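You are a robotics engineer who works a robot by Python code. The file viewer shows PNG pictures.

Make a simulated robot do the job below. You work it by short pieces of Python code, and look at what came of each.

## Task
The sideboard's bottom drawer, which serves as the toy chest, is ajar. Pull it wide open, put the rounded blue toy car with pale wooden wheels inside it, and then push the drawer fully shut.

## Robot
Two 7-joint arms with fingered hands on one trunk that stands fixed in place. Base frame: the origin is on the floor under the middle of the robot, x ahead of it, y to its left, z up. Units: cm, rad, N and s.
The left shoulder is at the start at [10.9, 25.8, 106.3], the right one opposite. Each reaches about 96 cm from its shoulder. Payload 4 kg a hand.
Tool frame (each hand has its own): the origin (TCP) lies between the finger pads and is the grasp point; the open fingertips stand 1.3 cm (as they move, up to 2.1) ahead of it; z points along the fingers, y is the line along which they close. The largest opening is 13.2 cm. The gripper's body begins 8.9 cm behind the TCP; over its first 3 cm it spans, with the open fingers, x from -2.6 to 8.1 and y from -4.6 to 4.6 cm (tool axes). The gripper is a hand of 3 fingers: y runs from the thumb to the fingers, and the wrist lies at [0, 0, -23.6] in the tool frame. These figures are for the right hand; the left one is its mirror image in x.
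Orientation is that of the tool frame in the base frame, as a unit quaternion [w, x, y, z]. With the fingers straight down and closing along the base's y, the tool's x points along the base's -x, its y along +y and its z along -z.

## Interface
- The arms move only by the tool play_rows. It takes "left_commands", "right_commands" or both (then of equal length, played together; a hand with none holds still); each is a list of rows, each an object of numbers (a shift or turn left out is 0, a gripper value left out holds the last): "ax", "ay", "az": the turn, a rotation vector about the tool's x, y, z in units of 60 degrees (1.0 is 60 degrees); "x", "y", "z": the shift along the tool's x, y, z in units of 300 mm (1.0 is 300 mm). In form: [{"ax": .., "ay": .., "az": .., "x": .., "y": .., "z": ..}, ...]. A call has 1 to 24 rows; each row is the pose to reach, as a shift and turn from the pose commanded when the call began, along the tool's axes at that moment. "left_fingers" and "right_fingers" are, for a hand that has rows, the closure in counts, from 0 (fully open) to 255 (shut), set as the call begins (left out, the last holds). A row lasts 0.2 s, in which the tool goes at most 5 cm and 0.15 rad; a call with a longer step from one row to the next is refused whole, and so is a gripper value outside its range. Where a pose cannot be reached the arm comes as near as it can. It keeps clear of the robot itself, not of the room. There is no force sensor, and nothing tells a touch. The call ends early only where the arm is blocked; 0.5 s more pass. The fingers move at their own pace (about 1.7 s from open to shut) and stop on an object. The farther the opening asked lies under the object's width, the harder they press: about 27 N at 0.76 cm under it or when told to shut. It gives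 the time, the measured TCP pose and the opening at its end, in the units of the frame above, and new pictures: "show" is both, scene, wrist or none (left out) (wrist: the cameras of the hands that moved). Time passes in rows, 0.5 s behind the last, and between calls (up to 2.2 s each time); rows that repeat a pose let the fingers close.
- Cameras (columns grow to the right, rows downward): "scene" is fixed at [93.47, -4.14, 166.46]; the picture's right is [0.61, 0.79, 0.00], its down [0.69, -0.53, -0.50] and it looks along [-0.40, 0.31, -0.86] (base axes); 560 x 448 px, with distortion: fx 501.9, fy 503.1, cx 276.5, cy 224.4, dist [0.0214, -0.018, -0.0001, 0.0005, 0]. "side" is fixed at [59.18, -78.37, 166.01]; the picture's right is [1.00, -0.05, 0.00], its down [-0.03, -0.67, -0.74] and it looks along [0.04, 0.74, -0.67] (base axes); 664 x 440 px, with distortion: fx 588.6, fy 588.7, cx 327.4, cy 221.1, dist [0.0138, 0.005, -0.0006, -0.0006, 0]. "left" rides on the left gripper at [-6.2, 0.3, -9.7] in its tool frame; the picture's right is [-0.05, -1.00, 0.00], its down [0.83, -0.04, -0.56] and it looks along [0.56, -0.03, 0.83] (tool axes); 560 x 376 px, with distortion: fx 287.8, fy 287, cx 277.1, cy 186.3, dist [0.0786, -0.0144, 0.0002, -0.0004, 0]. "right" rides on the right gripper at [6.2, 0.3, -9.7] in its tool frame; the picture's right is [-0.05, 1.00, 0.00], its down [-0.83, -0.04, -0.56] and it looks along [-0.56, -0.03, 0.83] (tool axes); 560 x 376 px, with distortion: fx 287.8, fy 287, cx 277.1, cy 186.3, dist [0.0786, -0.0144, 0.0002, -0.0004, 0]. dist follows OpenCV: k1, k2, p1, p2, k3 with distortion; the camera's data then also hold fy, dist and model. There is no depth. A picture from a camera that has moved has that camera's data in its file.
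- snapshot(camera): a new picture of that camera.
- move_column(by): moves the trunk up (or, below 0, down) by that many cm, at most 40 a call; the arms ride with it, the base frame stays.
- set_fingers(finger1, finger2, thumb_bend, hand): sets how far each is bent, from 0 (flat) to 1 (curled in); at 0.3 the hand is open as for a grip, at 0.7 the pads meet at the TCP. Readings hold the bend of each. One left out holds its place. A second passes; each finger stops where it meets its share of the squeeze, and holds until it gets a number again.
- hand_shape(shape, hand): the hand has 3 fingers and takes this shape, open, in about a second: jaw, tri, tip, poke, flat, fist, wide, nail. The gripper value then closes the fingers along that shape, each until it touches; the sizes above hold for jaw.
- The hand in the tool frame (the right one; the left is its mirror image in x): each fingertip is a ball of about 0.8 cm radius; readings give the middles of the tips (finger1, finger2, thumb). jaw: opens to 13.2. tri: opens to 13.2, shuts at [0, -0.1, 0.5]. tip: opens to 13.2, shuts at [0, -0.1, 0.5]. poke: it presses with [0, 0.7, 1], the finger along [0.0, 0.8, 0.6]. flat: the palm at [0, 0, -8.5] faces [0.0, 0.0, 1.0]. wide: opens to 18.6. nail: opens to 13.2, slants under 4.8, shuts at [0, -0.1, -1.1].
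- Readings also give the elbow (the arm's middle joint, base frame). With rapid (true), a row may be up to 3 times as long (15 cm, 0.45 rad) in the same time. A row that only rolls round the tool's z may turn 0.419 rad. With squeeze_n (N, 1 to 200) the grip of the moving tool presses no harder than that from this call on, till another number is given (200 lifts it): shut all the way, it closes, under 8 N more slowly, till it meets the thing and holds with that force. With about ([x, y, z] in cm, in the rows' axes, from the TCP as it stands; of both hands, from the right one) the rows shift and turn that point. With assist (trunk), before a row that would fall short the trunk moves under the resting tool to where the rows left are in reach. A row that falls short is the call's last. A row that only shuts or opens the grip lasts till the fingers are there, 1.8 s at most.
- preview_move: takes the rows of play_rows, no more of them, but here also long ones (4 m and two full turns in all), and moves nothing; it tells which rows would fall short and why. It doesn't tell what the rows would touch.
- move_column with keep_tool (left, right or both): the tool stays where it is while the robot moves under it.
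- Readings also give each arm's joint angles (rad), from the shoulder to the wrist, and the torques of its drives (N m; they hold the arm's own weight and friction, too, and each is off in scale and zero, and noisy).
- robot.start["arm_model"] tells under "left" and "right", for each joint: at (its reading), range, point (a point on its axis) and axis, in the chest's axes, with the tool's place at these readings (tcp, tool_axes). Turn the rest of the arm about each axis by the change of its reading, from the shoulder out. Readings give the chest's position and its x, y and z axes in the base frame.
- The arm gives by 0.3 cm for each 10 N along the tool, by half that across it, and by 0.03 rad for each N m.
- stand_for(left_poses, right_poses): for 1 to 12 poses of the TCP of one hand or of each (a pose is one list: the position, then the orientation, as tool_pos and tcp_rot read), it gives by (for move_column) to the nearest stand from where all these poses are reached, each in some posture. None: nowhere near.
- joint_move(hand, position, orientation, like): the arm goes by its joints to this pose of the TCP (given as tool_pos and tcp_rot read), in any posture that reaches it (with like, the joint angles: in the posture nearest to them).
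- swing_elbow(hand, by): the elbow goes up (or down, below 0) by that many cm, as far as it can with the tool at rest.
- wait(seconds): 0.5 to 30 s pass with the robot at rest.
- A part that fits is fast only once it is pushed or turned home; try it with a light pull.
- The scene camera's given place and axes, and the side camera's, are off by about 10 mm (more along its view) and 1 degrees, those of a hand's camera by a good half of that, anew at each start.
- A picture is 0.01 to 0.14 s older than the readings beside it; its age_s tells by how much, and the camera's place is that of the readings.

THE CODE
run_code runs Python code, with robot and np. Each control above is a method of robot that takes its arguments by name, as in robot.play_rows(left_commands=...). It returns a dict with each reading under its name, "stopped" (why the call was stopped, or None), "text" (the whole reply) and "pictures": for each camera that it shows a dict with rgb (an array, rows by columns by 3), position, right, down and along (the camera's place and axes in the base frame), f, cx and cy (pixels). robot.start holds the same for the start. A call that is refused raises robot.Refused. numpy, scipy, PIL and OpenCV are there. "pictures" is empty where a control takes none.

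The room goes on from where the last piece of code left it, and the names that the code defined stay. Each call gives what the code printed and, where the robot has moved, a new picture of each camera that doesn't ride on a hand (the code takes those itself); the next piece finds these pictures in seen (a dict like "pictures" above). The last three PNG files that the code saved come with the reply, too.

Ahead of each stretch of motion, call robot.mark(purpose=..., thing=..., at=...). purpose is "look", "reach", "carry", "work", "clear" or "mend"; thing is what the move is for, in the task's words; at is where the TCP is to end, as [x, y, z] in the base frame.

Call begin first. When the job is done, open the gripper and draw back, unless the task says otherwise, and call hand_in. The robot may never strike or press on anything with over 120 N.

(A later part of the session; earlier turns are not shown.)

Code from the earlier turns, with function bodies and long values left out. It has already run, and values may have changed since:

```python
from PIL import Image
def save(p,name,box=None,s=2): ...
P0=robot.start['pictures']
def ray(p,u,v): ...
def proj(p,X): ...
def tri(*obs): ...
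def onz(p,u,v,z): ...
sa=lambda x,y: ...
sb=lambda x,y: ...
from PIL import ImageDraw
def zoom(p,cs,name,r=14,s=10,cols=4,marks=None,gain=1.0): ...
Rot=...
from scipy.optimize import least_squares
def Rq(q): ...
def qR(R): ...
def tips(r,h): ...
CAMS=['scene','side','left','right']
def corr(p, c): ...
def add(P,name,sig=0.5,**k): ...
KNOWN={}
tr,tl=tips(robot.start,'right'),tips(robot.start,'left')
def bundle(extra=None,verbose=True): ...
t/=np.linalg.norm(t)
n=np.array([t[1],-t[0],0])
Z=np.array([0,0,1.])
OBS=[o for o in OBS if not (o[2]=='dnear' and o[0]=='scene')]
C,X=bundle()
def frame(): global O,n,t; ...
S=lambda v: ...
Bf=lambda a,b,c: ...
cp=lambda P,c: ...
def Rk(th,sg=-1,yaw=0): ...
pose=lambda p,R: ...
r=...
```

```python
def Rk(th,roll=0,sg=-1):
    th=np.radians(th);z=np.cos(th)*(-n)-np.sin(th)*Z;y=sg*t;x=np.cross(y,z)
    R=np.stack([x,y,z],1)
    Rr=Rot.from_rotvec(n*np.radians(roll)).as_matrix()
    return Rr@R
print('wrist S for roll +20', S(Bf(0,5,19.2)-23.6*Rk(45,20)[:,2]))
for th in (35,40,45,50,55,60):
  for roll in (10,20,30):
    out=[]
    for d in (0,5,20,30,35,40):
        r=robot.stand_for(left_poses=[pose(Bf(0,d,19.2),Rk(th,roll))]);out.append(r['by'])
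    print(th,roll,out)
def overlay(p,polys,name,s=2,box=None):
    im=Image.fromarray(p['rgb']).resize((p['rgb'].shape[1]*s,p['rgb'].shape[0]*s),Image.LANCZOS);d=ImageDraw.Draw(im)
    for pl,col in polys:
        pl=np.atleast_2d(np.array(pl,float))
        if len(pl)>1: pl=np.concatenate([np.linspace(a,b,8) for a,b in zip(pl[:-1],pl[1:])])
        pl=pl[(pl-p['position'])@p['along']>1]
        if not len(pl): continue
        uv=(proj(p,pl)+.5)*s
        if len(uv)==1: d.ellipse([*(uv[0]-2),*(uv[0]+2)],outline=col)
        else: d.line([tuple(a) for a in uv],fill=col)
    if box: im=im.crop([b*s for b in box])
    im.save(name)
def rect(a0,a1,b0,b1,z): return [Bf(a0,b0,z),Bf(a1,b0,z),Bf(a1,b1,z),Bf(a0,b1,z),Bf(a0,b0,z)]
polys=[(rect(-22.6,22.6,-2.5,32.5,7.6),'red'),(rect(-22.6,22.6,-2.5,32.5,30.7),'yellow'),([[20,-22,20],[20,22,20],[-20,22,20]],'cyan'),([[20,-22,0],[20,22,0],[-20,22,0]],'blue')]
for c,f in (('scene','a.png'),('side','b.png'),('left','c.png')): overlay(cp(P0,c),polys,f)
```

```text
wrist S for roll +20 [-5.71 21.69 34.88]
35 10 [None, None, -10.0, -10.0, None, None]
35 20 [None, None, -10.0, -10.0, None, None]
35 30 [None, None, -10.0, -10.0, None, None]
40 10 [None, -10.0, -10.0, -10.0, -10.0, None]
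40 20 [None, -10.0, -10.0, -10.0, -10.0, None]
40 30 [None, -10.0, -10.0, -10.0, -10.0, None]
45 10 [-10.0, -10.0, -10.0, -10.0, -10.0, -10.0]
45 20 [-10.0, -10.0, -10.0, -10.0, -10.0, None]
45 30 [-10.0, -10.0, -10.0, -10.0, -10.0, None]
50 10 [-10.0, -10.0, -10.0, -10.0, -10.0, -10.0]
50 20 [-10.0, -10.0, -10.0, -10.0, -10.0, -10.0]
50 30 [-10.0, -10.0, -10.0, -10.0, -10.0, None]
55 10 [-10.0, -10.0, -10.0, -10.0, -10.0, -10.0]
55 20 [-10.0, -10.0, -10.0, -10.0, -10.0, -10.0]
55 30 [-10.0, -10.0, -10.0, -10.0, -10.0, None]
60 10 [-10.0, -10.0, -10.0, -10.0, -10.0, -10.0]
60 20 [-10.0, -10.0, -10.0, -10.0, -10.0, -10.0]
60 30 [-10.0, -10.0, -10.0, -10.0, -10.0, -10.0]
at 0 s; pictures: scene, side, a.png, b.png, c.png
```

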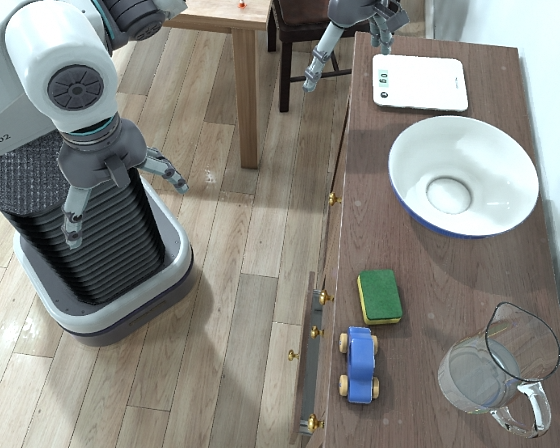

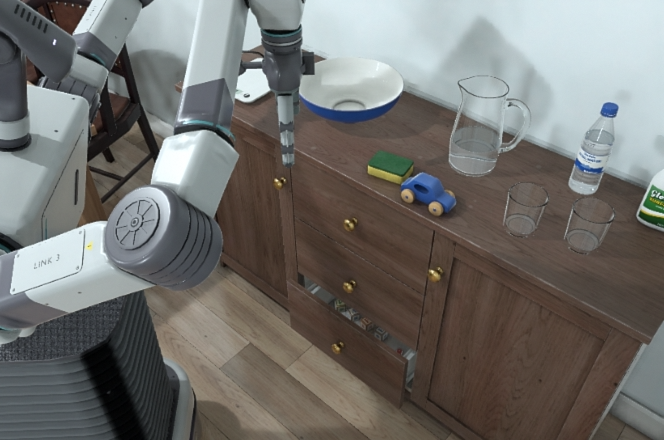

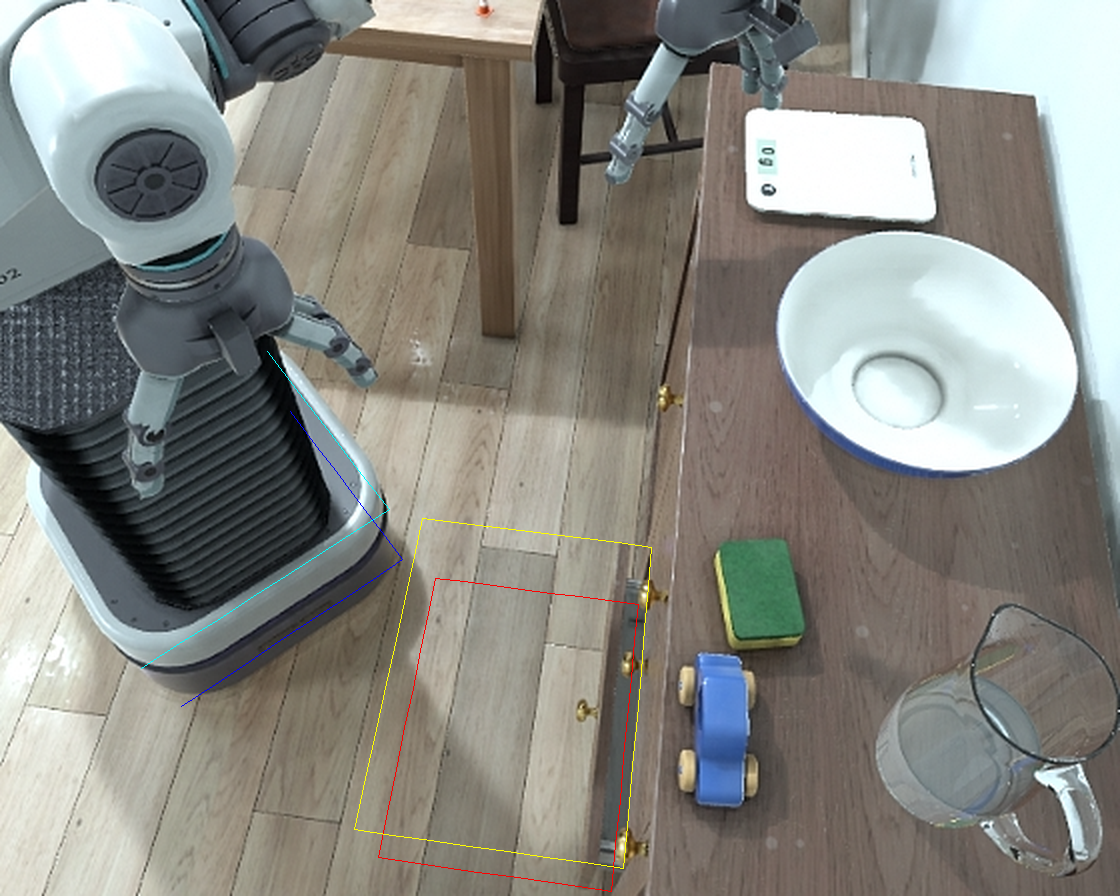

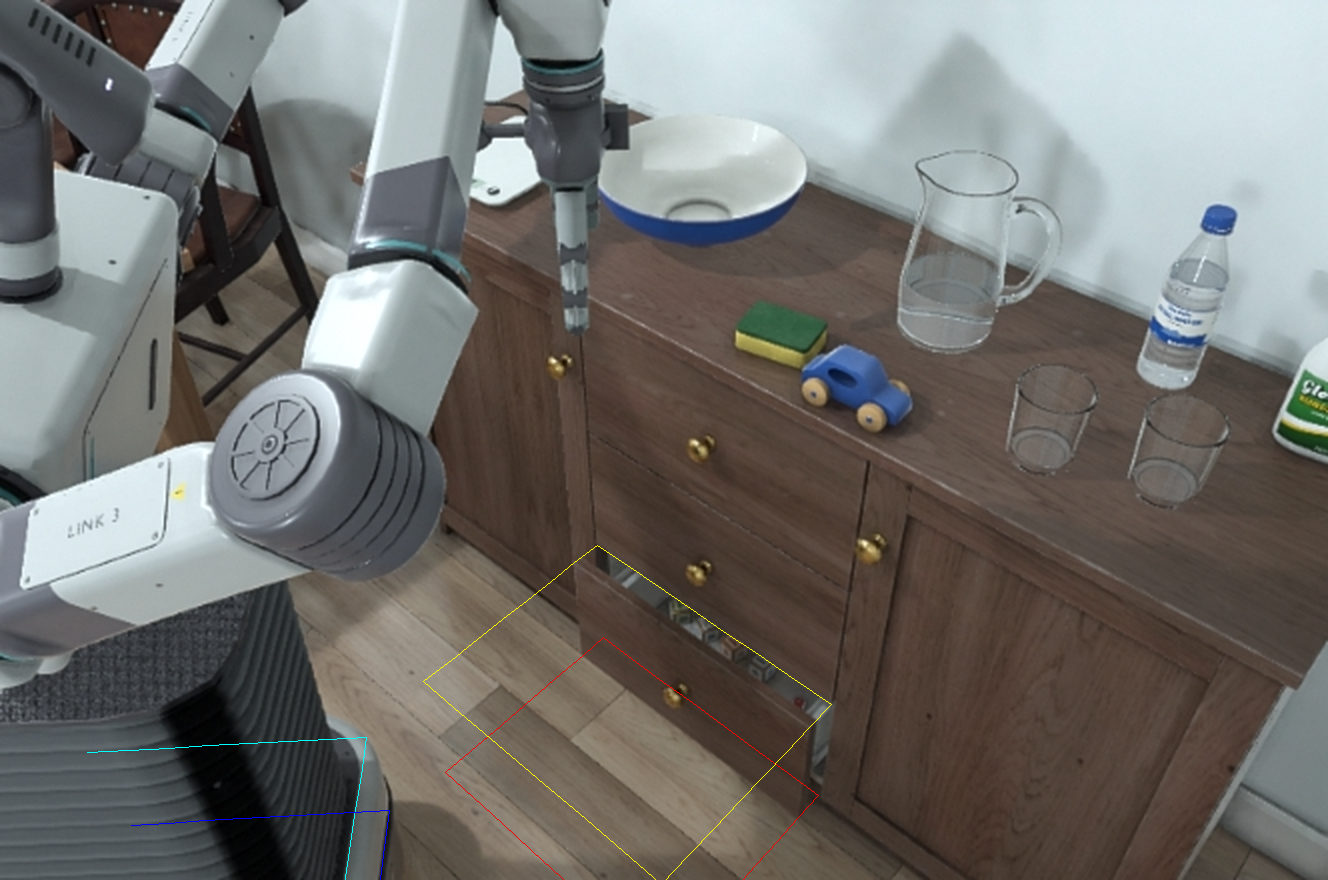

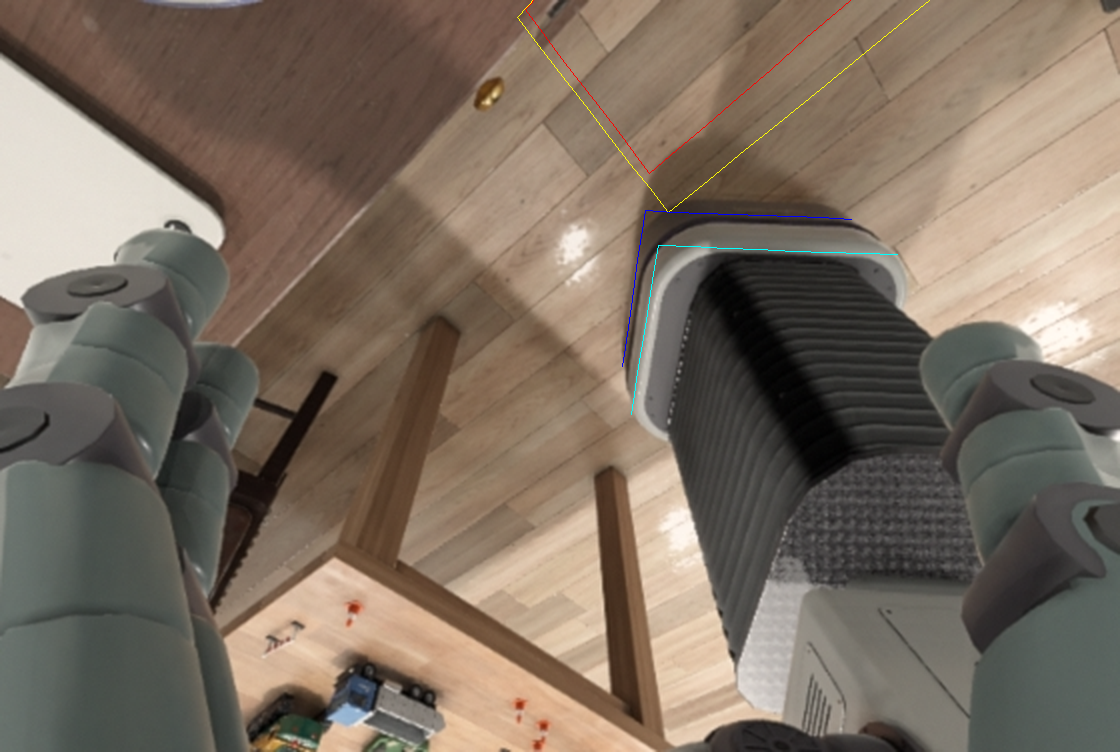

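```python
sc,sd_,rc,lc=[cp(P0,c) for c in('scene','side','right','left')]
print('table leg',onz(sc,249,167,0),onz(lc,221,162,0)); print('table corner',*tri((sc,266.5,23),(lc,167,275)))
print('top corners',[S(onz(sc,u,v,80)) for u,v in [(355,32),(517,48),(324,440),(345,150)]], S(onz(sd_,650,340,80)))
print('car roof', [S(tri(sa(*a)[0:0]+(sc,240+a[0]/4-.5,170+a[1]/4-.5),(sd_,240+b[0]/4-.5,130+b[1]/4-.5))[0]) for a,b in [((448,678),(705,190)),((530,678),(735,168)),((448,775),(765,222)),((533,775),(797,198))]])
AM=robot.start['arm_model']['left']
def chest(r): return np.array(r['chest position']),np.array(r['chest axes']).T
def fk(q,r):
    pts=np.array(AM['point'],float);ax=np.array(AM['axis'],float);tcp=np.array(AM['tcp'],float);Rt=np.array(AM['tool_axes']).T
    M=np.eye(3);d=np.zeros(3);P=[];A=[]
    for i in range(7):
        P.append(M@pts[i]+d);A.append(M@ax[i])
        Ri=Rot.from_rotvec(ax[i]/np.linalg.norm(ax[i])*(q[i]-AM['at'][i])).as_matrix()
        d=d+M@(pts[i]-Ri@pts[i]);M=M@Ri
    c,Rc=chest(r)
    return np.array(P)@Rc.T+c,np.array(A)@Rc.T,Rc@(M@tcp+d)+c,Rc@M@Rt
r=robot.start;print(fk(r['left_joint angles'],r))
def rowsfor(p0,R0,poses):
    out=[]
    for p,R in poses:
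        s=R0.T@(np.array(p)-p0)/30;w=Rot.from_matrix(R0.T@R).as_rotvec()/np.radians(60)
        out.append(dict(x=float(s[0]),y=float(s[1]),z=float(s[2]),ax=float(w[0]),ay=float(w[1]),az=float(w[2])))
    return out
p0=np.array(r['left_tool_pos']);R0=Rq(r['left_tcp_rot'])
pv=robot.preview_move(left_commands=rowsfor(p0,R0,[(Bf(-10,16,85),Rk(75,5)),(Bf(-3,16,55),Rk(60,15)),(Bf(0,12,38),Rk(50,15))]))
print(pv)
```

```text
table leg [-10.34  65.87   0.  ] [-10.44  66.97   0.  ]
table corner [ 0.35 66.78 76.2 ] [0.09, 0.09]
top corners [array([-69.35,  -1.41,  80.  ]), array([-69.35, -43.13,  80.  ]), array([30.53, -1.43, 80.  ]), array([-29.8 ,  -1.23,  80.  ])] [69.59 -0.85 80.  ]
car roof [array([15.59, -4.11, 87.07]), array([15.01, -7.64, 86.33]), array([19.46, -4.36, 86.69]), array([18.98, -7.95, 86.07])]
(array([[ 10.98,  18.42, 106.24],
       [ 10.97,  25.77, 106.24],
       [ 13.36,  34.92, 110.07],
       [ 21.58,  55.03, 120.21],
       [ 32.24,  54.93, 126.41],
       [ 52.23,  42.19, 137.41],
       [ 52.27,  42.19, 131.91]]), array([[ 0.  , -1.  , -0.  ],
       [-0.85, -0.  ,  0.53],
       [-0.23, -0.9 , -0.38],
       [ 0.49,  0.22, -0.84],
       [-0.86,  0.26, -0.44],
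       [ 0.28,  0.96,  0.  ],
       [-0.01, -0.  ,  1.  ]]), array([ 52.37,  42.2 , 113.77]), array([[-1.  ,  0.  ,  0.01],
       [ 0.  ,  1.  ,  0.  ],
       [-0.01,  0.  , -1.  ]]))
{'stopped': None, 'text': 'every row is in reach\nleft fingertips at the last pose, as now bent (base frame): [[55.6, 27.7, 36.6], [54.6, 26.2, 35.1], [65.2, 16.7, 39.8]]', 'every row is in reach': '', 'left fingertips at the last pose, as now bent (base frame)': [[55.6, 27.7, 36.6], [54.6, 26.2, 35.1], [65.2, 16.7, 39.8]], 'pictures': {}}
at 0 s; pictures: scene, side
```

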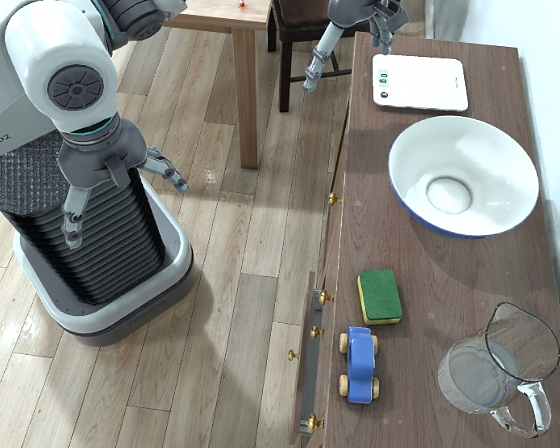

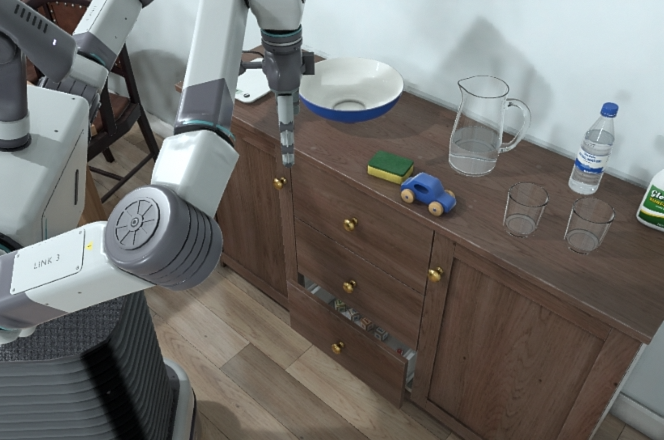

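```python
from scipy.interpolate import CubicSpline, PchipInterpolator
from scipy.spatial.transform import RotationSpline
def path(way,N=None,vmax=4.6,wmax=0.135,ease=0.18):
    # way: list of (p,R), first = current commanded pose; smooth path with eased speed
    ps=np.array([w[0] for w in way],float);R0=way[0][1]
    ws=np.array([Rot.from_matrix(R0.T@w[1]).as_rotvec() for w in way])
    seg=np.maximum(np.linalg.norm(np.diff(ps,axis=0),axis=1)/vmax,np.linalg.norm(np.diff(ws,axis=0),axis=1)/wmax)
    s=np.r_[0,np.cumsum(seg)]
    f=PchipInterpolator(s,np.c_[np.array([S(p) for p in ps]),ws])
    ss=np.linspace(0,s[-1],600);v=f(ss)
    rr=Rot.from_rotvec(v[:,3:]);dw=(rr[:-1].inv()*rr[1:]).magnitude()
    L=np.r_[0,np.cumsum(np.maximum(np.linalg.norm(np.diff(v[:,:3],axis=0),axis=1)/vmax,dw/wmax))]
    if N is None: N=max(1,int(np.ceil(L[-1]/(1-ease))))
    u=np.linspace(0,1,1001);sp=np.minimum(1,np.minimum(u,1-u)/max(ease,1e-6)+.05);cu=np.r_[0,np.cumsum((sp[1:]+sp[:-1])/2)];cu/=cu[-1]
    si=np.interp(np.interp(np.arange(1,N+1)/N,u,cu)*L[-1],L,ss);v=f(si)
    return [(Bf(*a[:3]),R0@Rot.from_rotvec(a[3:]).as_matrix()) for a in v]
def show(r):
    print('stopped',r['stopped'],'t',r['time_s'])
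    p=np.array(r['left_tool_pos']);print('TCP',p,'S',S(p),'open',r['left_opening'],'bend',r['left_bend'])
    print('q',r['left_joint angles'],'\ntau',r['left_joint torques'],'\nelbow',r['left_elbow'],S(np.array(r['left_elbow'])),'chest',r['chest position'],r['chest axes'][0],r['trunk travel left (down, up)'])
    print('tips',r['left_fingertips'])
RK=Rk(48,12)
KB=X['kb'].copy()
PRE=KB-7*RK[:,2]+1.0*n
robot.mark(purpose='reach',thing="the bottom drawer's knob",at=[float(a) for a in KB])
r=robot.move_column(by=-11.4);show(r);print(r['right_tool_pos'],r['text'][:200])
cur=(np.array(r['left_tool_pos']),Rq(r['left_tcp_rot']))
pl=path([cur,(Bf(-13,12,86),Rk(80,4)),(Bf(-5,15,55),Rk(60,10)),(PRE,RK)],ease=.14);print(len(pl))
print(robot.preview_move(left_commands=rowsfor(*cur,pl[:24]))['text'])
```

```text
stopped None t 2.0
TCP [59.12 42.4  90.53] S [-15.31  -1.78  90.53] open 13.19 bend [0.3, 0.3, 0.3]
q [2.965, 1.122, -2.143, 1.463, -1.196, 2.016, -1.274] 
tau [12.68, -9.26, 8.79, -0.48, 0.82, 0.12, -0.29] 
elbow [29.75, 55.54, 103.27] [-45.33   9.78 103.27] chest [14.46, 0.22, 93.19] [0.8598, -0.0007, -0.5106] [-0.1, 46.1]
tips [[-1.14, 7.4, 0.48], [1.18, 7.41, 0.49], [-0.05, -7.5, 0.33]]
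[55.67, 2.01, 102.31] time_s: 2.0
left_tool_pos: [59.12, 42.4, 90.53]
left_tcp_rot: [-0.098, 0.0, 0.995, 0.0]
left_opening: 13.19
left_shape: jaw
left_bend: [0.3, 0.3, 0.3]
left_fingertips: [[-1.14, 7.4, 0.48], [1.18, 7.41
24
every row is in reach
left fingertips at the last pose, as now bent (base frame): [[56.0, 29.4, 22.9], [55.0, 27.9, 21.3], [65.7, 18.3, 25.3]]
at 2 s; pictures: scene, side
```

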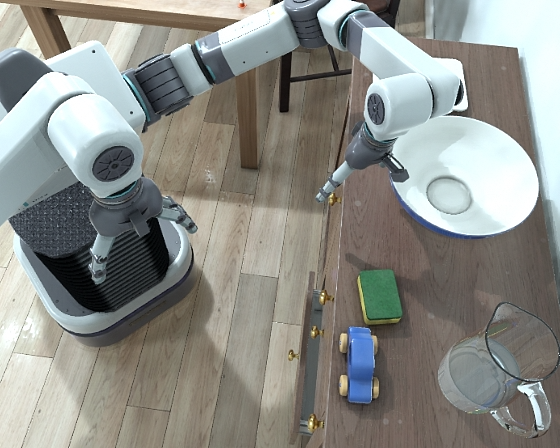

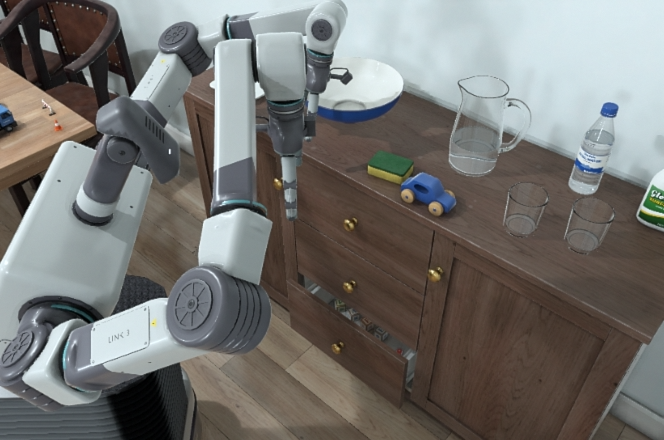

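```python
P1=dict(seen)
a=Image.fromarray(P0['scene']['rgb']).crop((330,40,560,260)).resize((690,660),Image.LANCZOS)
b=Image.fromarray(P1['scene']['rgb']).crop((330,40,560,260)).resize((690,660),Image.LANCZOS)
o=Image.new('RGB',(1380,660));o.paste(a,(0,0));o.paste(b,(690,0));o.save('a.png')
df=np.abs(P0['scene']['rgb'].astype(int)-P1['scene']['rgb']).max(2)
save(np.clip(df*4,0,255).astype(np.uint8),'b.png',None,2)
s=robot.snapshot(camera='left');P1['left']=s['pictures']['left'];save(P1['left'],'c.png')
print([S(a) for a in tips(r,'left')])
```

```text
[array([-19.83,  -7.72,  89.84]), array([-21.45,  -6.11,  90.28]), array([-10.  ,   3.52,  90.2 ])]
at 2 s; pictures: a.png, b.png, c.png
```

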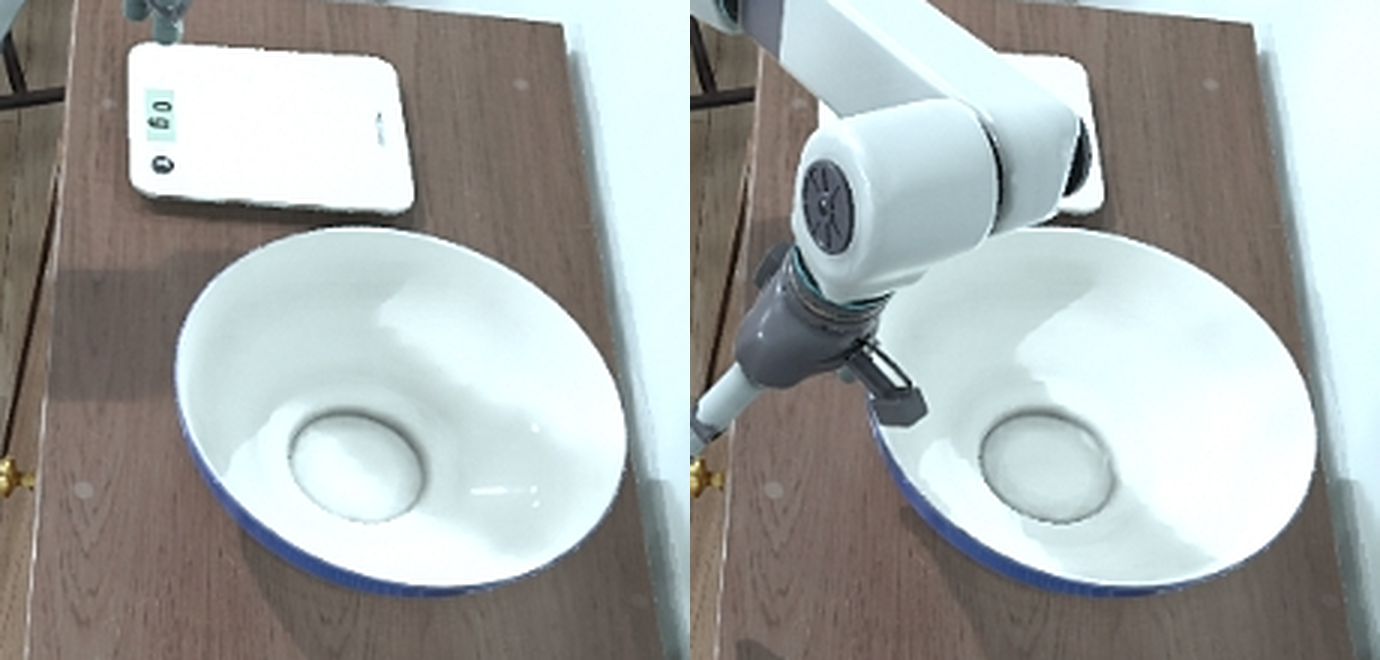

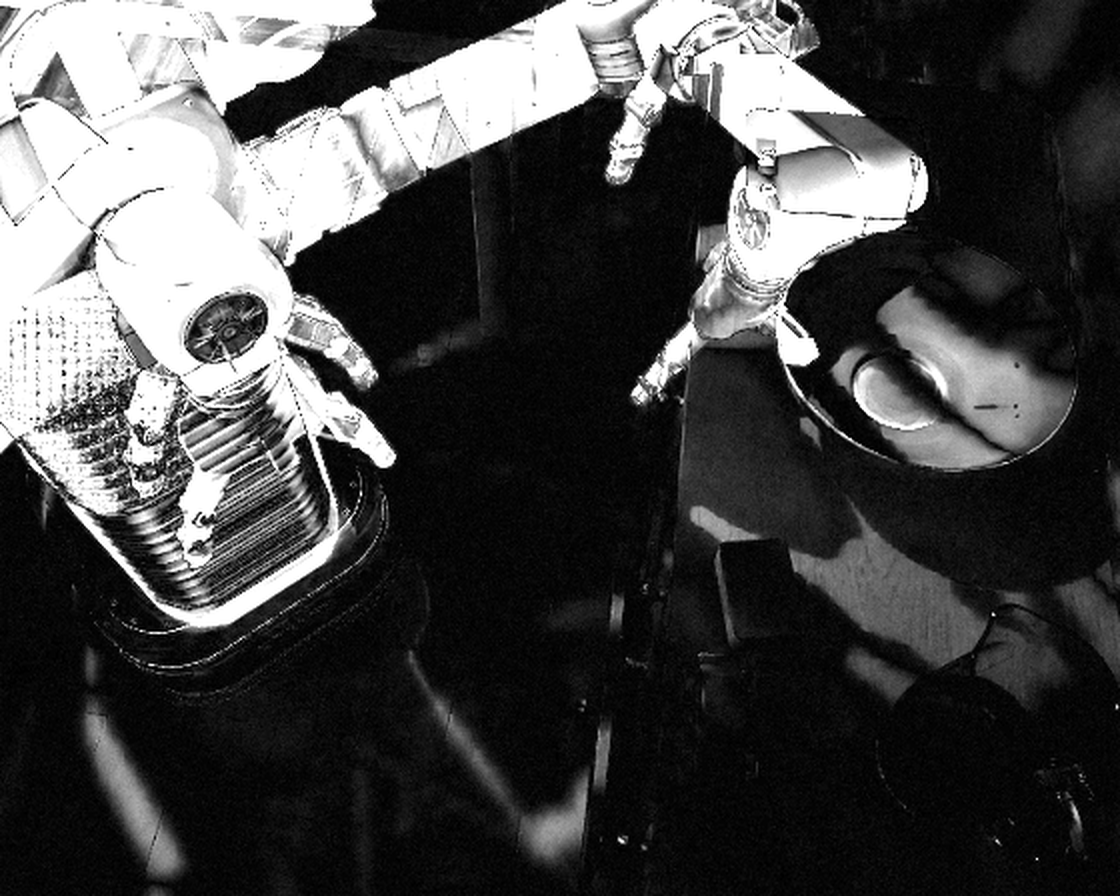

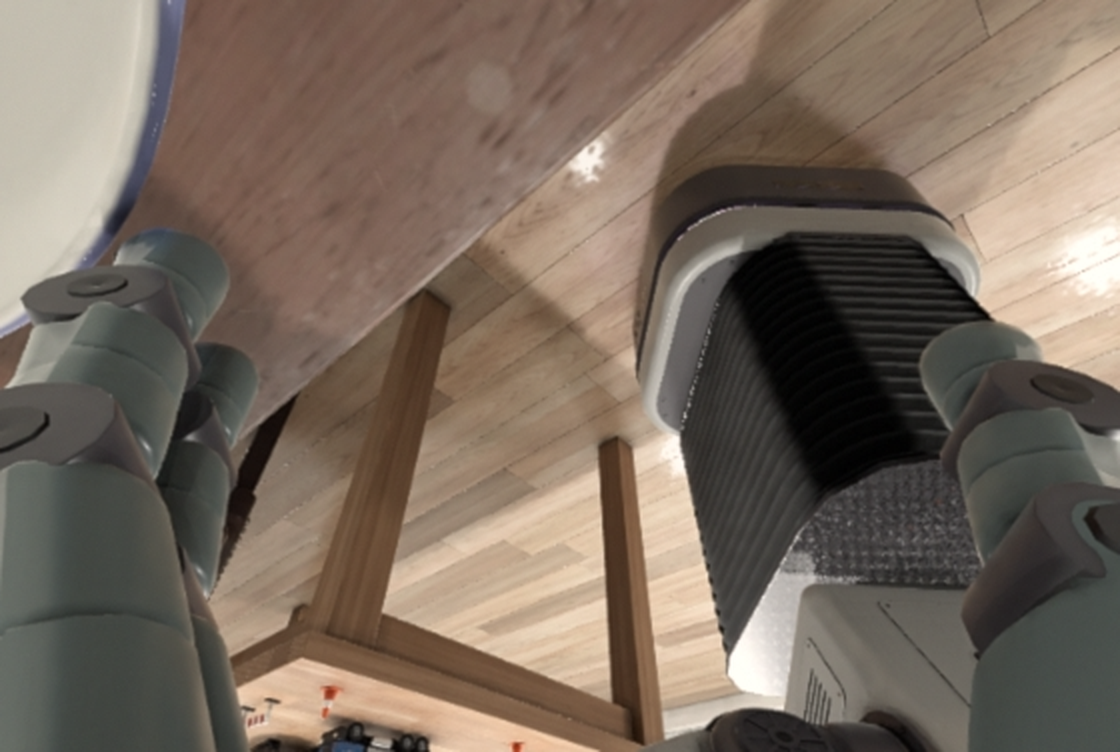

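```python
LO,HI=np.array(AM['range']).T
def ik(q,p,R,r,null=0.0,it=30):
    q=np.array(q,float)
    for k in range(it):
        P,A,tp,Rt=fk(q,r)
        e=np.r_[(p-tp)/30,Rot.from_matrix(R@Rt.T).as_rotvec()]
        J=np.r_[np.cross(A,tp-P).T/30,A.T]
        act=np.ones(7)
        for _ in range(3):
            Ja=J*act;Ji=Ja.T@np.linalg.inv(Ja@Ja.T+1e-4*np.eye(6));dq=Ji@e
            if k<3 and null: dq+=act*((np.eye(7)-Ji@Ja)@(-null*(q-(LO+HI)/2)/((HI-LO)/2)**2))
            bad=((q+dq>HI+.01)|(q+dq<LO-.01))&(act>0)
            if not bad.any(): break
            act[bad]=0
        q=q+np.clip(dq,-.2,.2)
    return q,np.linalg.norm(e)
def boxd(s): # distance to sideboard block in S coords
    return np.linalg.norm([max(0,s[1]+1.3),max(0,s[2]-80)])
def sim(pl,r,null=0,every=2):
    q=np.array(r['left_joint angles'])
    for i,(p,R) in enumerate(pl):
        q,e=ik(q,p,R,r,null);P,A,tp,Rt=fk(q,r)
        sh,el,wr=P[1],P[3],P[5];a=(wr-sh)/np.linalg.norm(wr-sh)
        circ=[S(sh+Rot.from_rotvec(a*w).apply(el-sh)) for w in np.linspace(-1.2,1.2,25)]
        if i%every==0 or i==len(pl)-1: print(i,'tcp',S(p),'el',S(el),'d %.1f worst %.1f'%(boxd(S(el)),min(boxd(c) for c in circ)),'wr',S(wr),'q',q,'e %.3f'%e)
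    return q
pl=path([cur,(Bf(-11,10,88),Rot.from_rotvec(Z*np.radians(-30)).as_matrix()@Rk(85,0)),(Bf(0,15,62),Rk(66,8)),(PRE,RK)],ease=.12);print(len(pl))
sim(pl,r,0);print();sim(pl,r,0.1)
print(robot.preview_move(left_commands=rowsfor(*cur,pl[:24]))['text'])
```

```text
21
0 tcp [-15.02  -0.72  90.51] el [-45.36   9.92 103.1 ] d 25.7 worst 8.4 wr [-12.16  -3.63 113.79] q [ 2.96  1.13 -2.14  1.5  -1.19  1.99 -1.23] e 0.000
2 tcp [-13.02   6.02  89.61] el [-47.63  10.3  101.29] d 24.2 worst 8.2 wr [-12.48   5.61 113.23] q [ 2.96  1.22 -2.02  1.79 -1.21  1.89 -0.87] e 0.000
4 tcp [-9.57 11.09 86.45] el [-47.53  10.35 101.56] d 24.5 worst 8.3 wr [-11.24  14.03 109.84] q [ 2.97  1.22 -2.02  2.03 -1.28  1.71 -0.47] e 0.000
6 tcp [-5.27 13.24 79.45] el [-43.94   9.27 102.86] d 25.2 worst 8.5 wr [ -7.79  18.83 102.27] q [ 2.88  1.1  -2.08  2.15 -1.44  1.5  -0.06] e 0.000
8 tcp [-1.86 14.46 71.43] el [-37.76   8.02 103.68] d 25.4 worst 8.5 wr [-4.6  22.06 93.64] q [ 2.75  0.93 -2.15  2.18 -1.64  1.34  0.33] e 0.000
10 tcp [-0.02 14.99 62.87] el [-30.95   7.21 102.25] d 23.8 worst 8.4 wr [-2.98 24.42 84.34] q [ 2.59  0.75 -2.22  2.16 -1.87  1.24  0.67] e 0.000
12 tcp [-0.01 14.87 54.08] el [-25.3    6.97  98.28] d 20.1 worst 8.3 wr [-3.46 26.09 74.59] q [ 2.41  0.61 -2.3   2.11 -2.15  1.21  0.93] e 0.000
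14 tcp [-0.1  14.34 45.29] el [-20.59   7.72  92.2 ] d 15.2 worst 8.4 wr [-3.83 27.16 64.79] q [ 2.2   0.48 -2.35  1.97 -2.38  1.23  1.12] e 0.000
16 tcp [-0.35 13.29 36.56] el [-17.68   9.63  85.27] d 12.1 worst 9.7 wr [-4.15 27.5  55.06] q [ 1.98  0.37 -2.39  1.76 -2.54  1.22  1.23] e 0.000
18 tcp [-0.81 11.67 28.06] el [-16.4   12.69  78.38] d 14.0 worst 12.9 wr [-4.53 27.03 45.63] q [ 1.77  0.27 -2.42  1.48 -2.65  1.18  1.28] e 0.000
20 tcp [-1.09 10.74 24.25] el [-16.25  14.55  75.26] d 15.8 worst 14.8 wr [-4.74 26.55 41.43] q [ 1.67  0.23 -2.42  1.32 -2.69  1.13  1.29] e 0.000

0 tcp [-15.02  -0.72  90.51] el [-45.23   9.56 102.29] d 24.8 worst 8.4 wr [-12.16  -3.63 113.79] q [ 2.9   1.15 -2.06  1.49 -1.22  2.01 -1.22] e 0.000
2 tcp [-13.02   6.02  89.61] el [-47.2    9.66  99.9 ] d 22.7 worst 8.3 wr [-12.48   5.61 113.23] q [ 2.81  1.24 -1.85  1.79 -1.24  1.93 -0.85] e 0.000
4 tcp [-9.57 11.09 86.45] el [-46.58   9.05  98.67] d 21.4 worst 8.3 wr [-11.24  14.03 109.84] q [ 2.67  1.24 -1.68  2.02 -1.34  1.8  -0.44] e 0.000
6 tcp [-5.27 13.24 79.45] el [-43.04   7.42  97.27] d 19.3 worst 8.6 wr [ -7.79  18.83 102.27] q [ 2.47  1.15 -1.62  2.15 -1.55  1.67 -0.04] e 0.000
8 tcp [-1.86 14.46 71.43] el [-38.33   5.95  94.6 ] d 16.3 worst 8.5 wr [-4.6  22.06 93.64] q [ 2.27  1.03 -1.62  2.18 -1.8   1.6   0.29] e 0.000
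10 tcp [-0.02 14.99 62.87] el [-34.68   5.43  90.45] d 12.4 worst 8.4 wr [-2.98 24.42 84.34] q [ 2.07  0.92 -1.66  2.17 -2.08  1.56  0.51] e 0.000
12 tcp [-0.01 14.87 54.08] el [-33.15   5.88  85.57] d 9.1 worst 8.3 wr [-3.46 26.09 74.59] q [ 1.88  0.86 -1.72  2.14 -2.37  1.52  0.63] e 0.000
14 tcp [-0.1  14.34 45.29] el [-31.77   7.25  80.34] d 8.6 worst 8.4 wr [-3.83 27.16 64.79] q [ 1.69  0.79 -1.76  2.01 -2.64  1.47  0.72] e 0.000
16 tcp [-0.35 13.29 36.56] el [-30.64   9.59  75.17] d 10.9 worst 9.6 wr [-4.16 27.5  55.06] q [ 1.51  0.7  -1.77  1.82 -2.86  1.4   0.78] e 0.000
18 tcp [-0.81 11.67 28.06] el [-23.87  11.53  74.14] d 12.8 worst 12.8 wr [-4.54 27.03 45.63] q [ 1.57  0.48 -2.07  1.51 -2.86  1.26  1.03] e 0.000
20 tcp [-1.09 10.74 24.25] el [-21.82  13.41  72.48] d 14.7 worst 14.7 wr [-4.74 26.55 41.43] q [ 1.53  0.39 -2.14  1.35 -2.87  1.2   1.1 ] e 0.000
every row is in reach
left fingertips at the last pose, as now bent (base frame): [[56.0, 29.4, 22.9], [55.0, 27.9, 21.3], [65.7, 18.3, 25.3]]
at 2 s; pictures: scene, side
```

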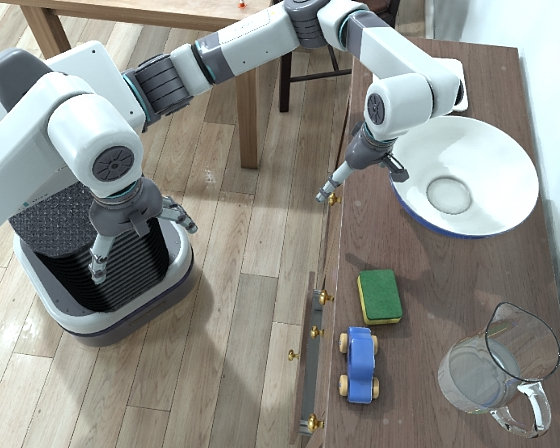

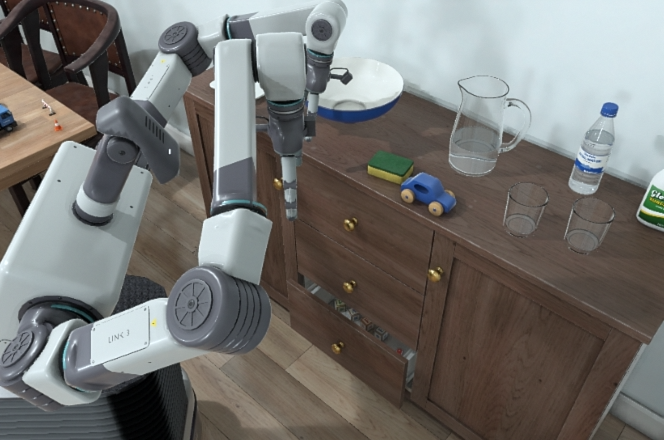

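```python
LOG=[]
def go(pl,fingers=None,show_='both',**k):
    global cur,r
    a=dict(left_commands=rowsfor(*cur,pl),show=show_,**k)
    if fingers is not None: a['left_fingers']=int(fingers)
    r=robot.play_rows(**a);LOG.append(r)
    cur=(np.array(pl[-1][0]),pl[-1][1])
    show(r);print('err',np.array(r['left_tool_pos'])-cur[0],np.degrees(Rot.from_matrix(Rq(r['left_tcp_rot'])@cur[1].T).as_rotvec()))
    return r
robot.mark(purpose='reach',thing="the bottom drawer's knob",at=[float(a) for a in KB])
go(pl,fingers=120)
P2=dict(r['pictures']);print(P2.keys())
if 'side' not in P2: P2['side']=robot.snapshot(camera='side')['pictures']['side']
overlay(cp(P2,'left'),[([KB],'red'),([KB-2.5*n],'cyan'),([X['km']],'red')]+[([a],'lime') for a in tips(r,'left')],'a.png')
```

```text
stopped None t 7.2
TCP [60.26 23.34 24.02] S [-0.99 10.85 24.02] open 6.93 bend [0.49, 0.49, 0.49]
q [1.597, 0.361, -2.224, 1.382, -2.819, 1.204, 1.159] 
tau [14.49, 2.5, 4.95, 4.03, 0.18, 0.45, -0.3] 
elbow [45.23, 35.52, 73.33] [-20.22  12.92  73.33] chest [14.86, 0.09, 92.86] [0.856, -0.0003, -0.517] [-0.1, 46.1]
tips [[-1.2, 4.34, 0.46], [1.26, 4.29, 0.5], [-0.02, -4.43, 0.38]]
err [-0.01 -0.16 -0.23] [-0.07  0.32 -0.09]
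dict_keys(['scene', 'left'])
at 7 s; pictures: scene, side, a.png
```

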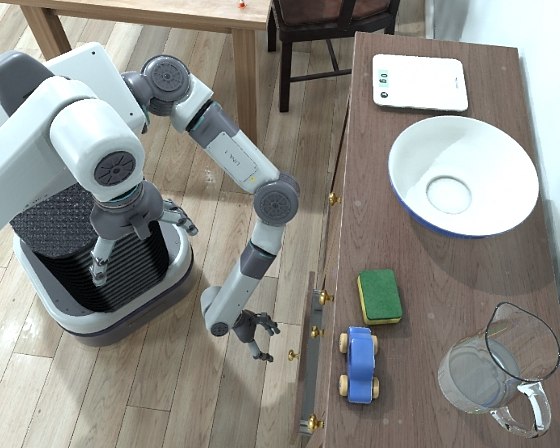

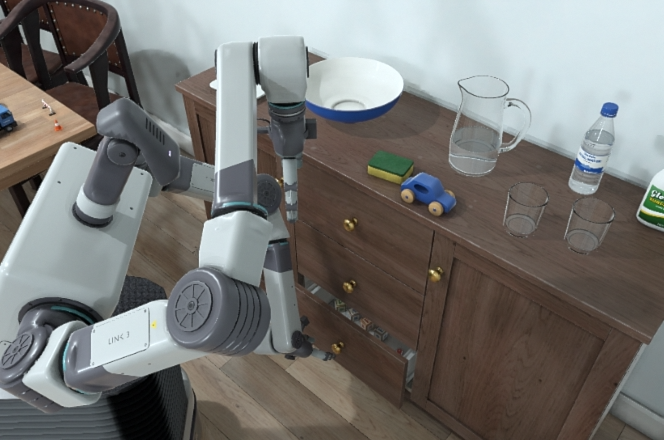

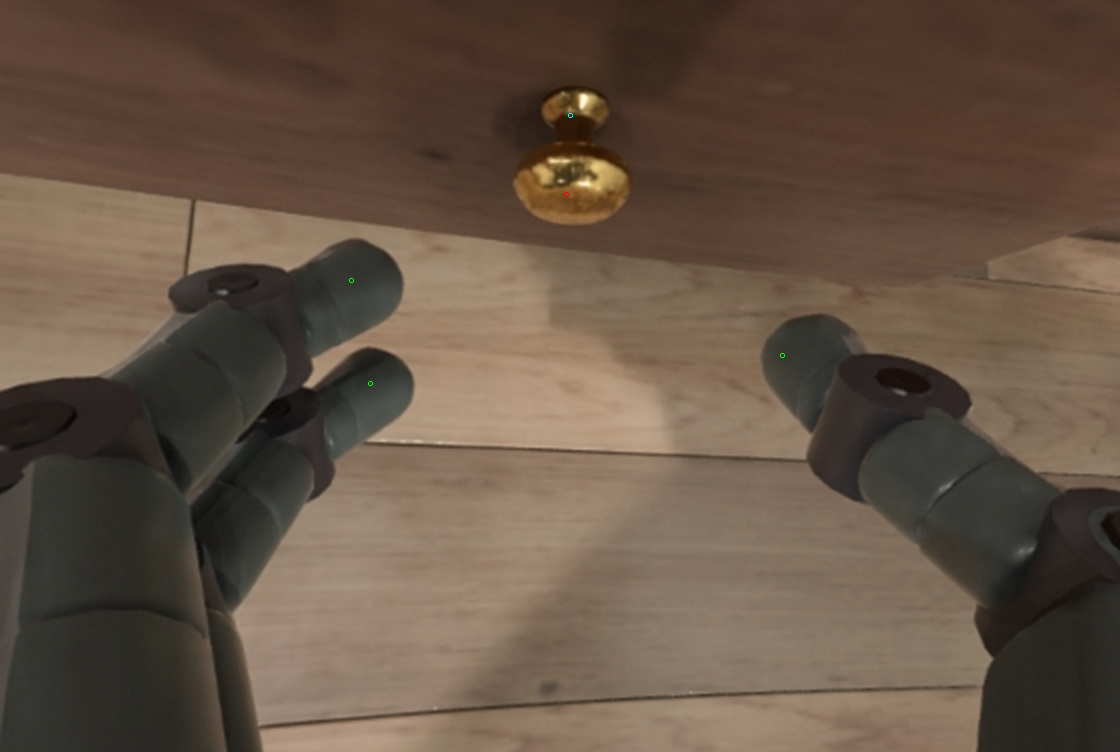

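```python
T2=tips(r,'left')
for c in ('scene','side','left'): print(c,proj(cp(P2,c),T2).tolist())
print(proj(cp(P0,'left'),tl))
zoom(P2['left'],[(285.5,91),(178,141),(187,192.5),(403,179)],'a.png',r=40,s=4,gain=1.8)
zoom(P0['left'],[(86,142),(107,193),(491,188)],'b.png',r=45,s=4,gain=1.8)
u=proj(cp(P2,'scene'),T2);v=proj(cp(P2,'side'),T2)
zoom(P2['scene'],[tuple(a) for a in u],'c.png',r=14,s=10,gain=1.5)
zoom(P2['side'],[tuple(a) for a in v],'d.png',r=14,s=10,gain=2)
o=Image.new('RGB',(840,560));o.paste(Image.open('c.png'),(0,0));o.paste(Image.open('d.png'),(0,280));o.save('c.png')
import os;os.remove('d.png')
```

```text
scene [[277.63968292697416, 330.6706185642196], [271.37628682173846, 332.88141694425116], [270.572492503241, 358.42762981934743]]
side [[312.2640690836835, 339.3391481328424], [309.20210256042634, 347.11675895424395], [331.99625982789786, 355.59493654372454]]
left [[175.20069933225324, 139.86609627821463], [184.82386466881968, 191.17804708146267], [390.6478340929399, 177.422244557341]]
[[ 87.14 139.1 ]
 [105.3  190.09]
 [471.   182.61]]
at 7 s; pictures: a.png, b.png, c.png
```

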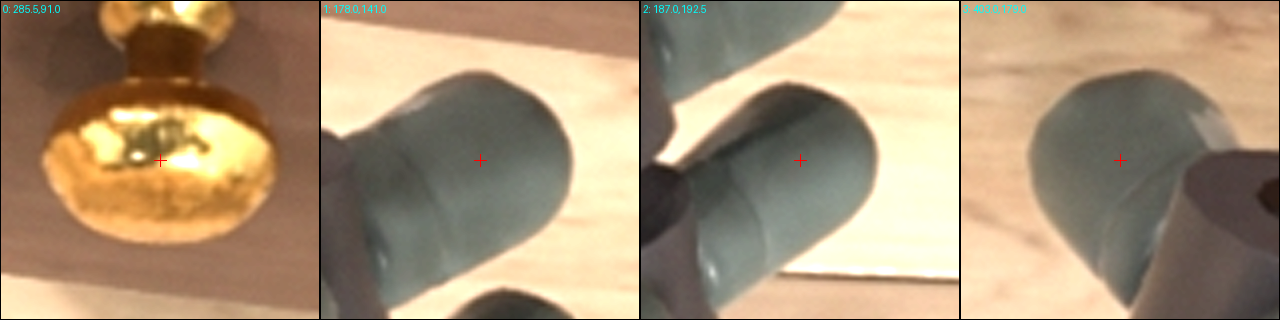

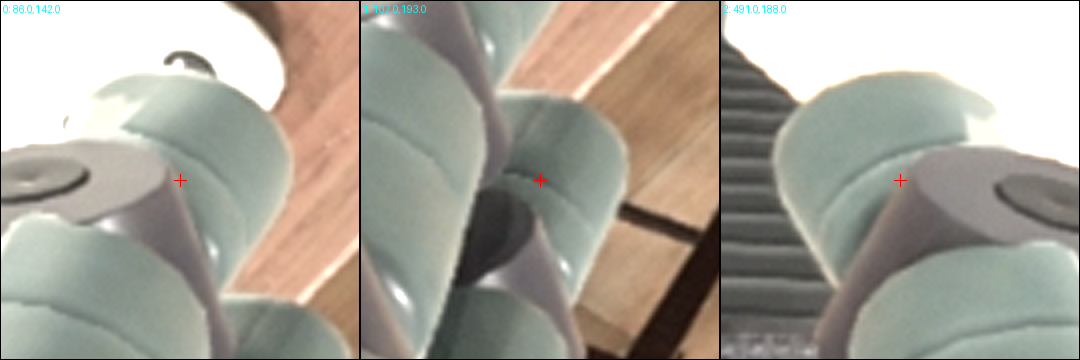

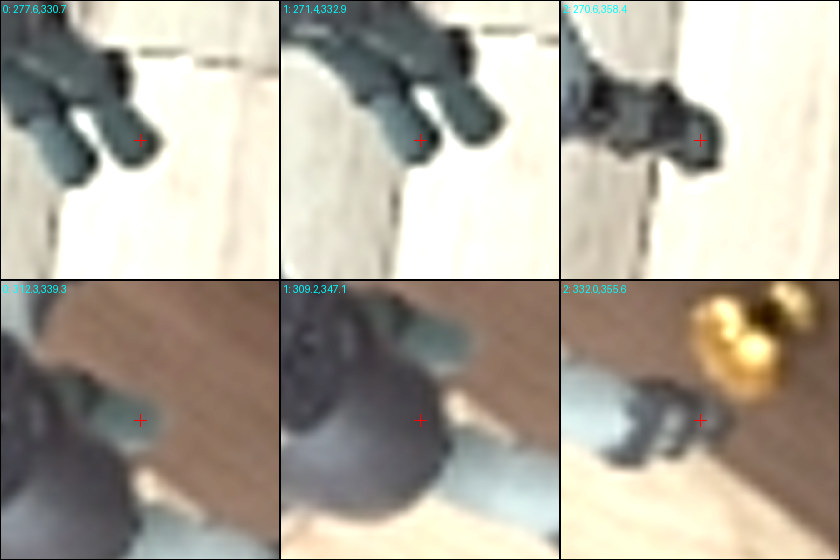

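```python
add(P2,'kb',1.0,left=(285.5,90.5))
for i,(a,b,c) in enumerate([((178,141.5),(277.2,330.7),(311.9,339.4)),((187,192.5),(270.9,332.9),None),((404,178),(270.1,358.9),(332.3,355.8))]):
    KNOWN[f't2_{i}']=T2[i];add(P2,f't2_{i}',2.5,left=a);add(P2,f't2_{i}',0.7,scene=b)
    if c: add(P2,f't2_{i}',0.8,side=c)
for i,a in enumerate([(87,142),(107,192),(487,186)]):
    KNOWN[f't0_{i}']=tl[i];add(P0,f't0_{i}',4,left=a)
add(P2,'floor1',1.5,left=(95.5,99)) if False else None
C,X=bundle();frame()
for k,v in X.items(): print(k,S(v))
l2=cp(P2,'left');KB=X['kb'].copy()
dist=(KB-l2['position'])@l2['along'];print('knob dia',58.5/287.8*dist,'stem',19/287.8*dist)
o,d=ray(l2,287.5,52);print('base of knob',S(o+d*((KB[2]-o[2])/d[2])))
overlay(l2,[([KB],'red'),([KB-2.5*n],'cyan'),([Bf(-22.6,2.5,7.6),Bf(22.6,2.5,7.6),Bf(22.6,2.5,30.7)],'yellow')]+[([a],'lime') for a in T2],'a.png')
```

```text
cost 8.693126780982784 116
scene [ 0.15 -0.14 -2.06] [ 0.2   1.03 -0.52]
side [ 0.16  0.21 -1.07] [-0.07 -0.52  0.58]
left [-0.48 -0.09  0.39] [ 0.1  -0.2   0.09]
right [-0.08 -0.25  0.69] [-0.29  0.09 -0.07]
dfar [50.93 44.83 30.69] [0.23 0.35 0.5 ]
dnear [82.8  12.62 30.69] [0.24 0.29 0.5 ]
floor1 [48.62 33.22  0.  ] [0.23 0.25 0.1 ]
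kL [50.43 48.78 66.08] [0.18 0.21 0.23]
kR [86.97 12.14 66.08] [0.14 0.17 0.23]
kb [65.14 27.01 19.18] [0.11 0.09 0.22]
km [68.67 30.46 42.69] [0.11 0.16 0.31]
kt [68.69 30.46 66.3 ] [0.12 0.16 0.26]
w1 [80.93 21.97 81.82] [0.14 0.18 0.23]
w2 [86.34 17.17 81.82] [0.15 0.18 0.23]
[ 0.71 -0.71  0.  ] [-0.71 -0.71  0.  ] 44.92459393912183
dfar [-22.71   2.41  30.69]
dnear [22.61  2.59 30.69]
floor1 [-16.12  12.25   0.  ]
kL [-25.85  -0.02  66.08]
kR [25.89 -0.02 66.08]
kb [-0.06  4.94 19.18]
km [ 0.    0.   42.69]
kt [ 0.01 -0.01 66.3 ]
w1 [14.66 -2.69 81.82]
w2 [21.88 -3.13 81.82]
rth0 [ 16.53  34.29 112.98]
rf20 [  6.83  22.95 112.94]
lth0 [-14.29   7.95 113.03]
t2_0 [-5.24  9.77 23.58]
t2_1 [-4.85 11.58 21.95]
t2_2 [ 3.49 10.72 24.66]
t0_0 [-24.12  -3.3  112.88]
t0_1 [-25.76  -1.66 112.87]
t0_2 [-14.29   7.95 113.03]
knob dia 3.4422352912892316 stem 1.1179909493076137
base of knob [-0.03  2.53 19.18]
at 7 s; pictures: a.png
```

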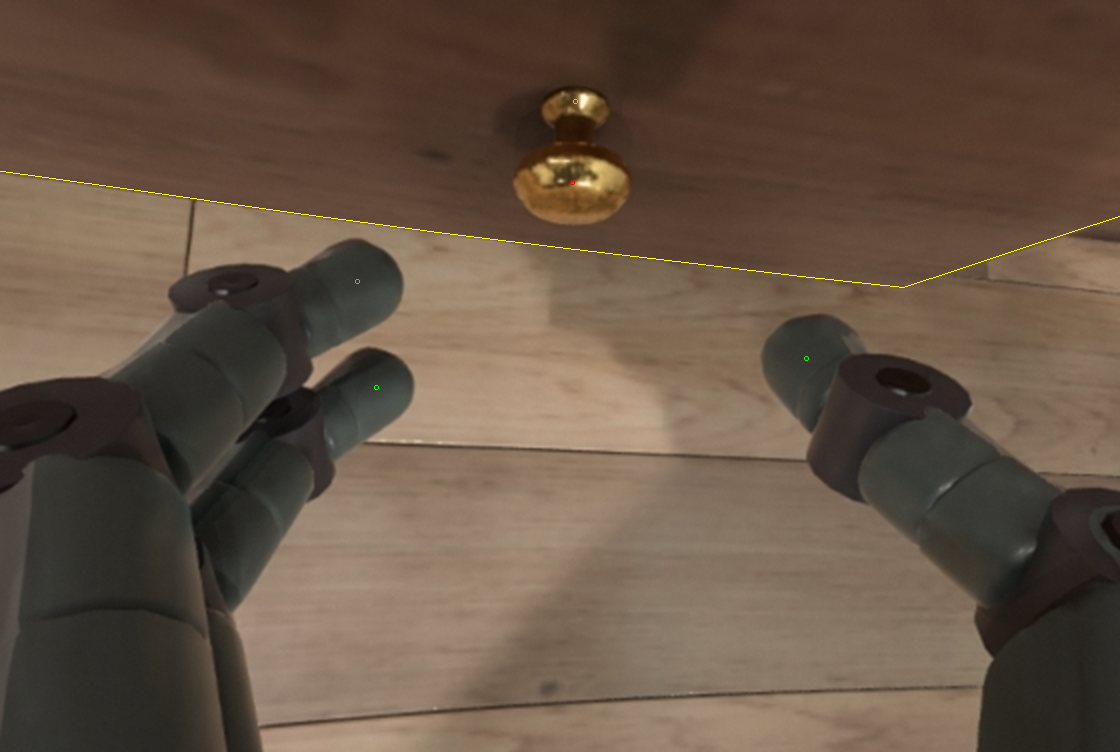

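```python
def sync():
    global cur
    cur=(np.array(r['left_tool_pos']),Rq(r['left_tcp_rot']))
sync()
RK=Rk(48,12)
G=KB-0.12*n+0.15*Z
pull=[(G+d*n,RK) for d in (5,10,15,20,25,30,33)]
print(robot.preview_move(left_commands=rowsfor(*cur,[(G,RK)]+pull))['text'])
robot.mark(purpose='reach',thing="the bottom drawer's knob",at=[float(a) for a in G])
go(path([cur,(G,RK)],N=5,ease=.35),fingers=140,show_='wrist')
P3=dict(r['pictures']);save(P3['left'],'a.png')
e=np.array(r['left_tool_pos'])-G;print('offset',e)
if np.linalg.norm(e)<0.35:
    go([cur],fingers=255,show_='wrist');P4=dict(r['pictures']);save(P4['left'],'b.png')
```

```text
every row is in reach
left fingertips at the last pose, as now bent (base frame): [[39.8, 7.7, 18.8], [38.8, 6.2, 17.2], [45.3, 0.9, 19.9]]
stopped None t 8.6
TCP [65.28 27.24 19.42] S [-0.12  4.67 19.42] open 5.98 bend [0.52, 0.52, 0.52]
q [1.506, 0.314, -2.192, 1.058, -2.829, 0.984, 1.094] 
tau [16.51, 3.28, 4.27, 2.78, -0.24, 0.51, -0.29] 
elbow [43.93, 33.79, 70.82] [-19.83  15.17  70.82] chest [14.86, 0.09, 92.86] [0.8559, -0.0003, -0.5172] [-0.1, 46.1]
tips [[-1.17, 3.81, 0.38], [1.21, 3.83, 0.46], [0.0, -3.91, 0.35]]
err [0.06 0.15 0.09] [ 0.05 -0.03  0.23]
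offset [0.06 0.15 0.09]
stopped None t 10.3
TCP [65.3  27.24 19.46] S [-0.1   4.66 19.46] open 2.73 bend [0.63, 0.6, 0.62]
q [1.506, 0.314, -2.192, 1.059, -2.829, 0.984, 1.094] 
tau [16.38, 3.36, 3.82, 1.93, -0.4, 0.57, -0.39] 
elbow [44.02, 34.02, 70.75] [-19.93  14.94  70.75] chest [14.86, 0.09, 92.86] [0.8559, -0.0003, -0.5172] [-0.1, 46.1]
tips [[-1.24, 1.99, 0.54], [1.2, 2.5, 0.55], [-0.04, -2.42, 0.54]]
err [0.08 0.15 0.13] [ 0.05 -0.03  0.23]
at 10 s; pictures: scene, side, a.png, b.png
```

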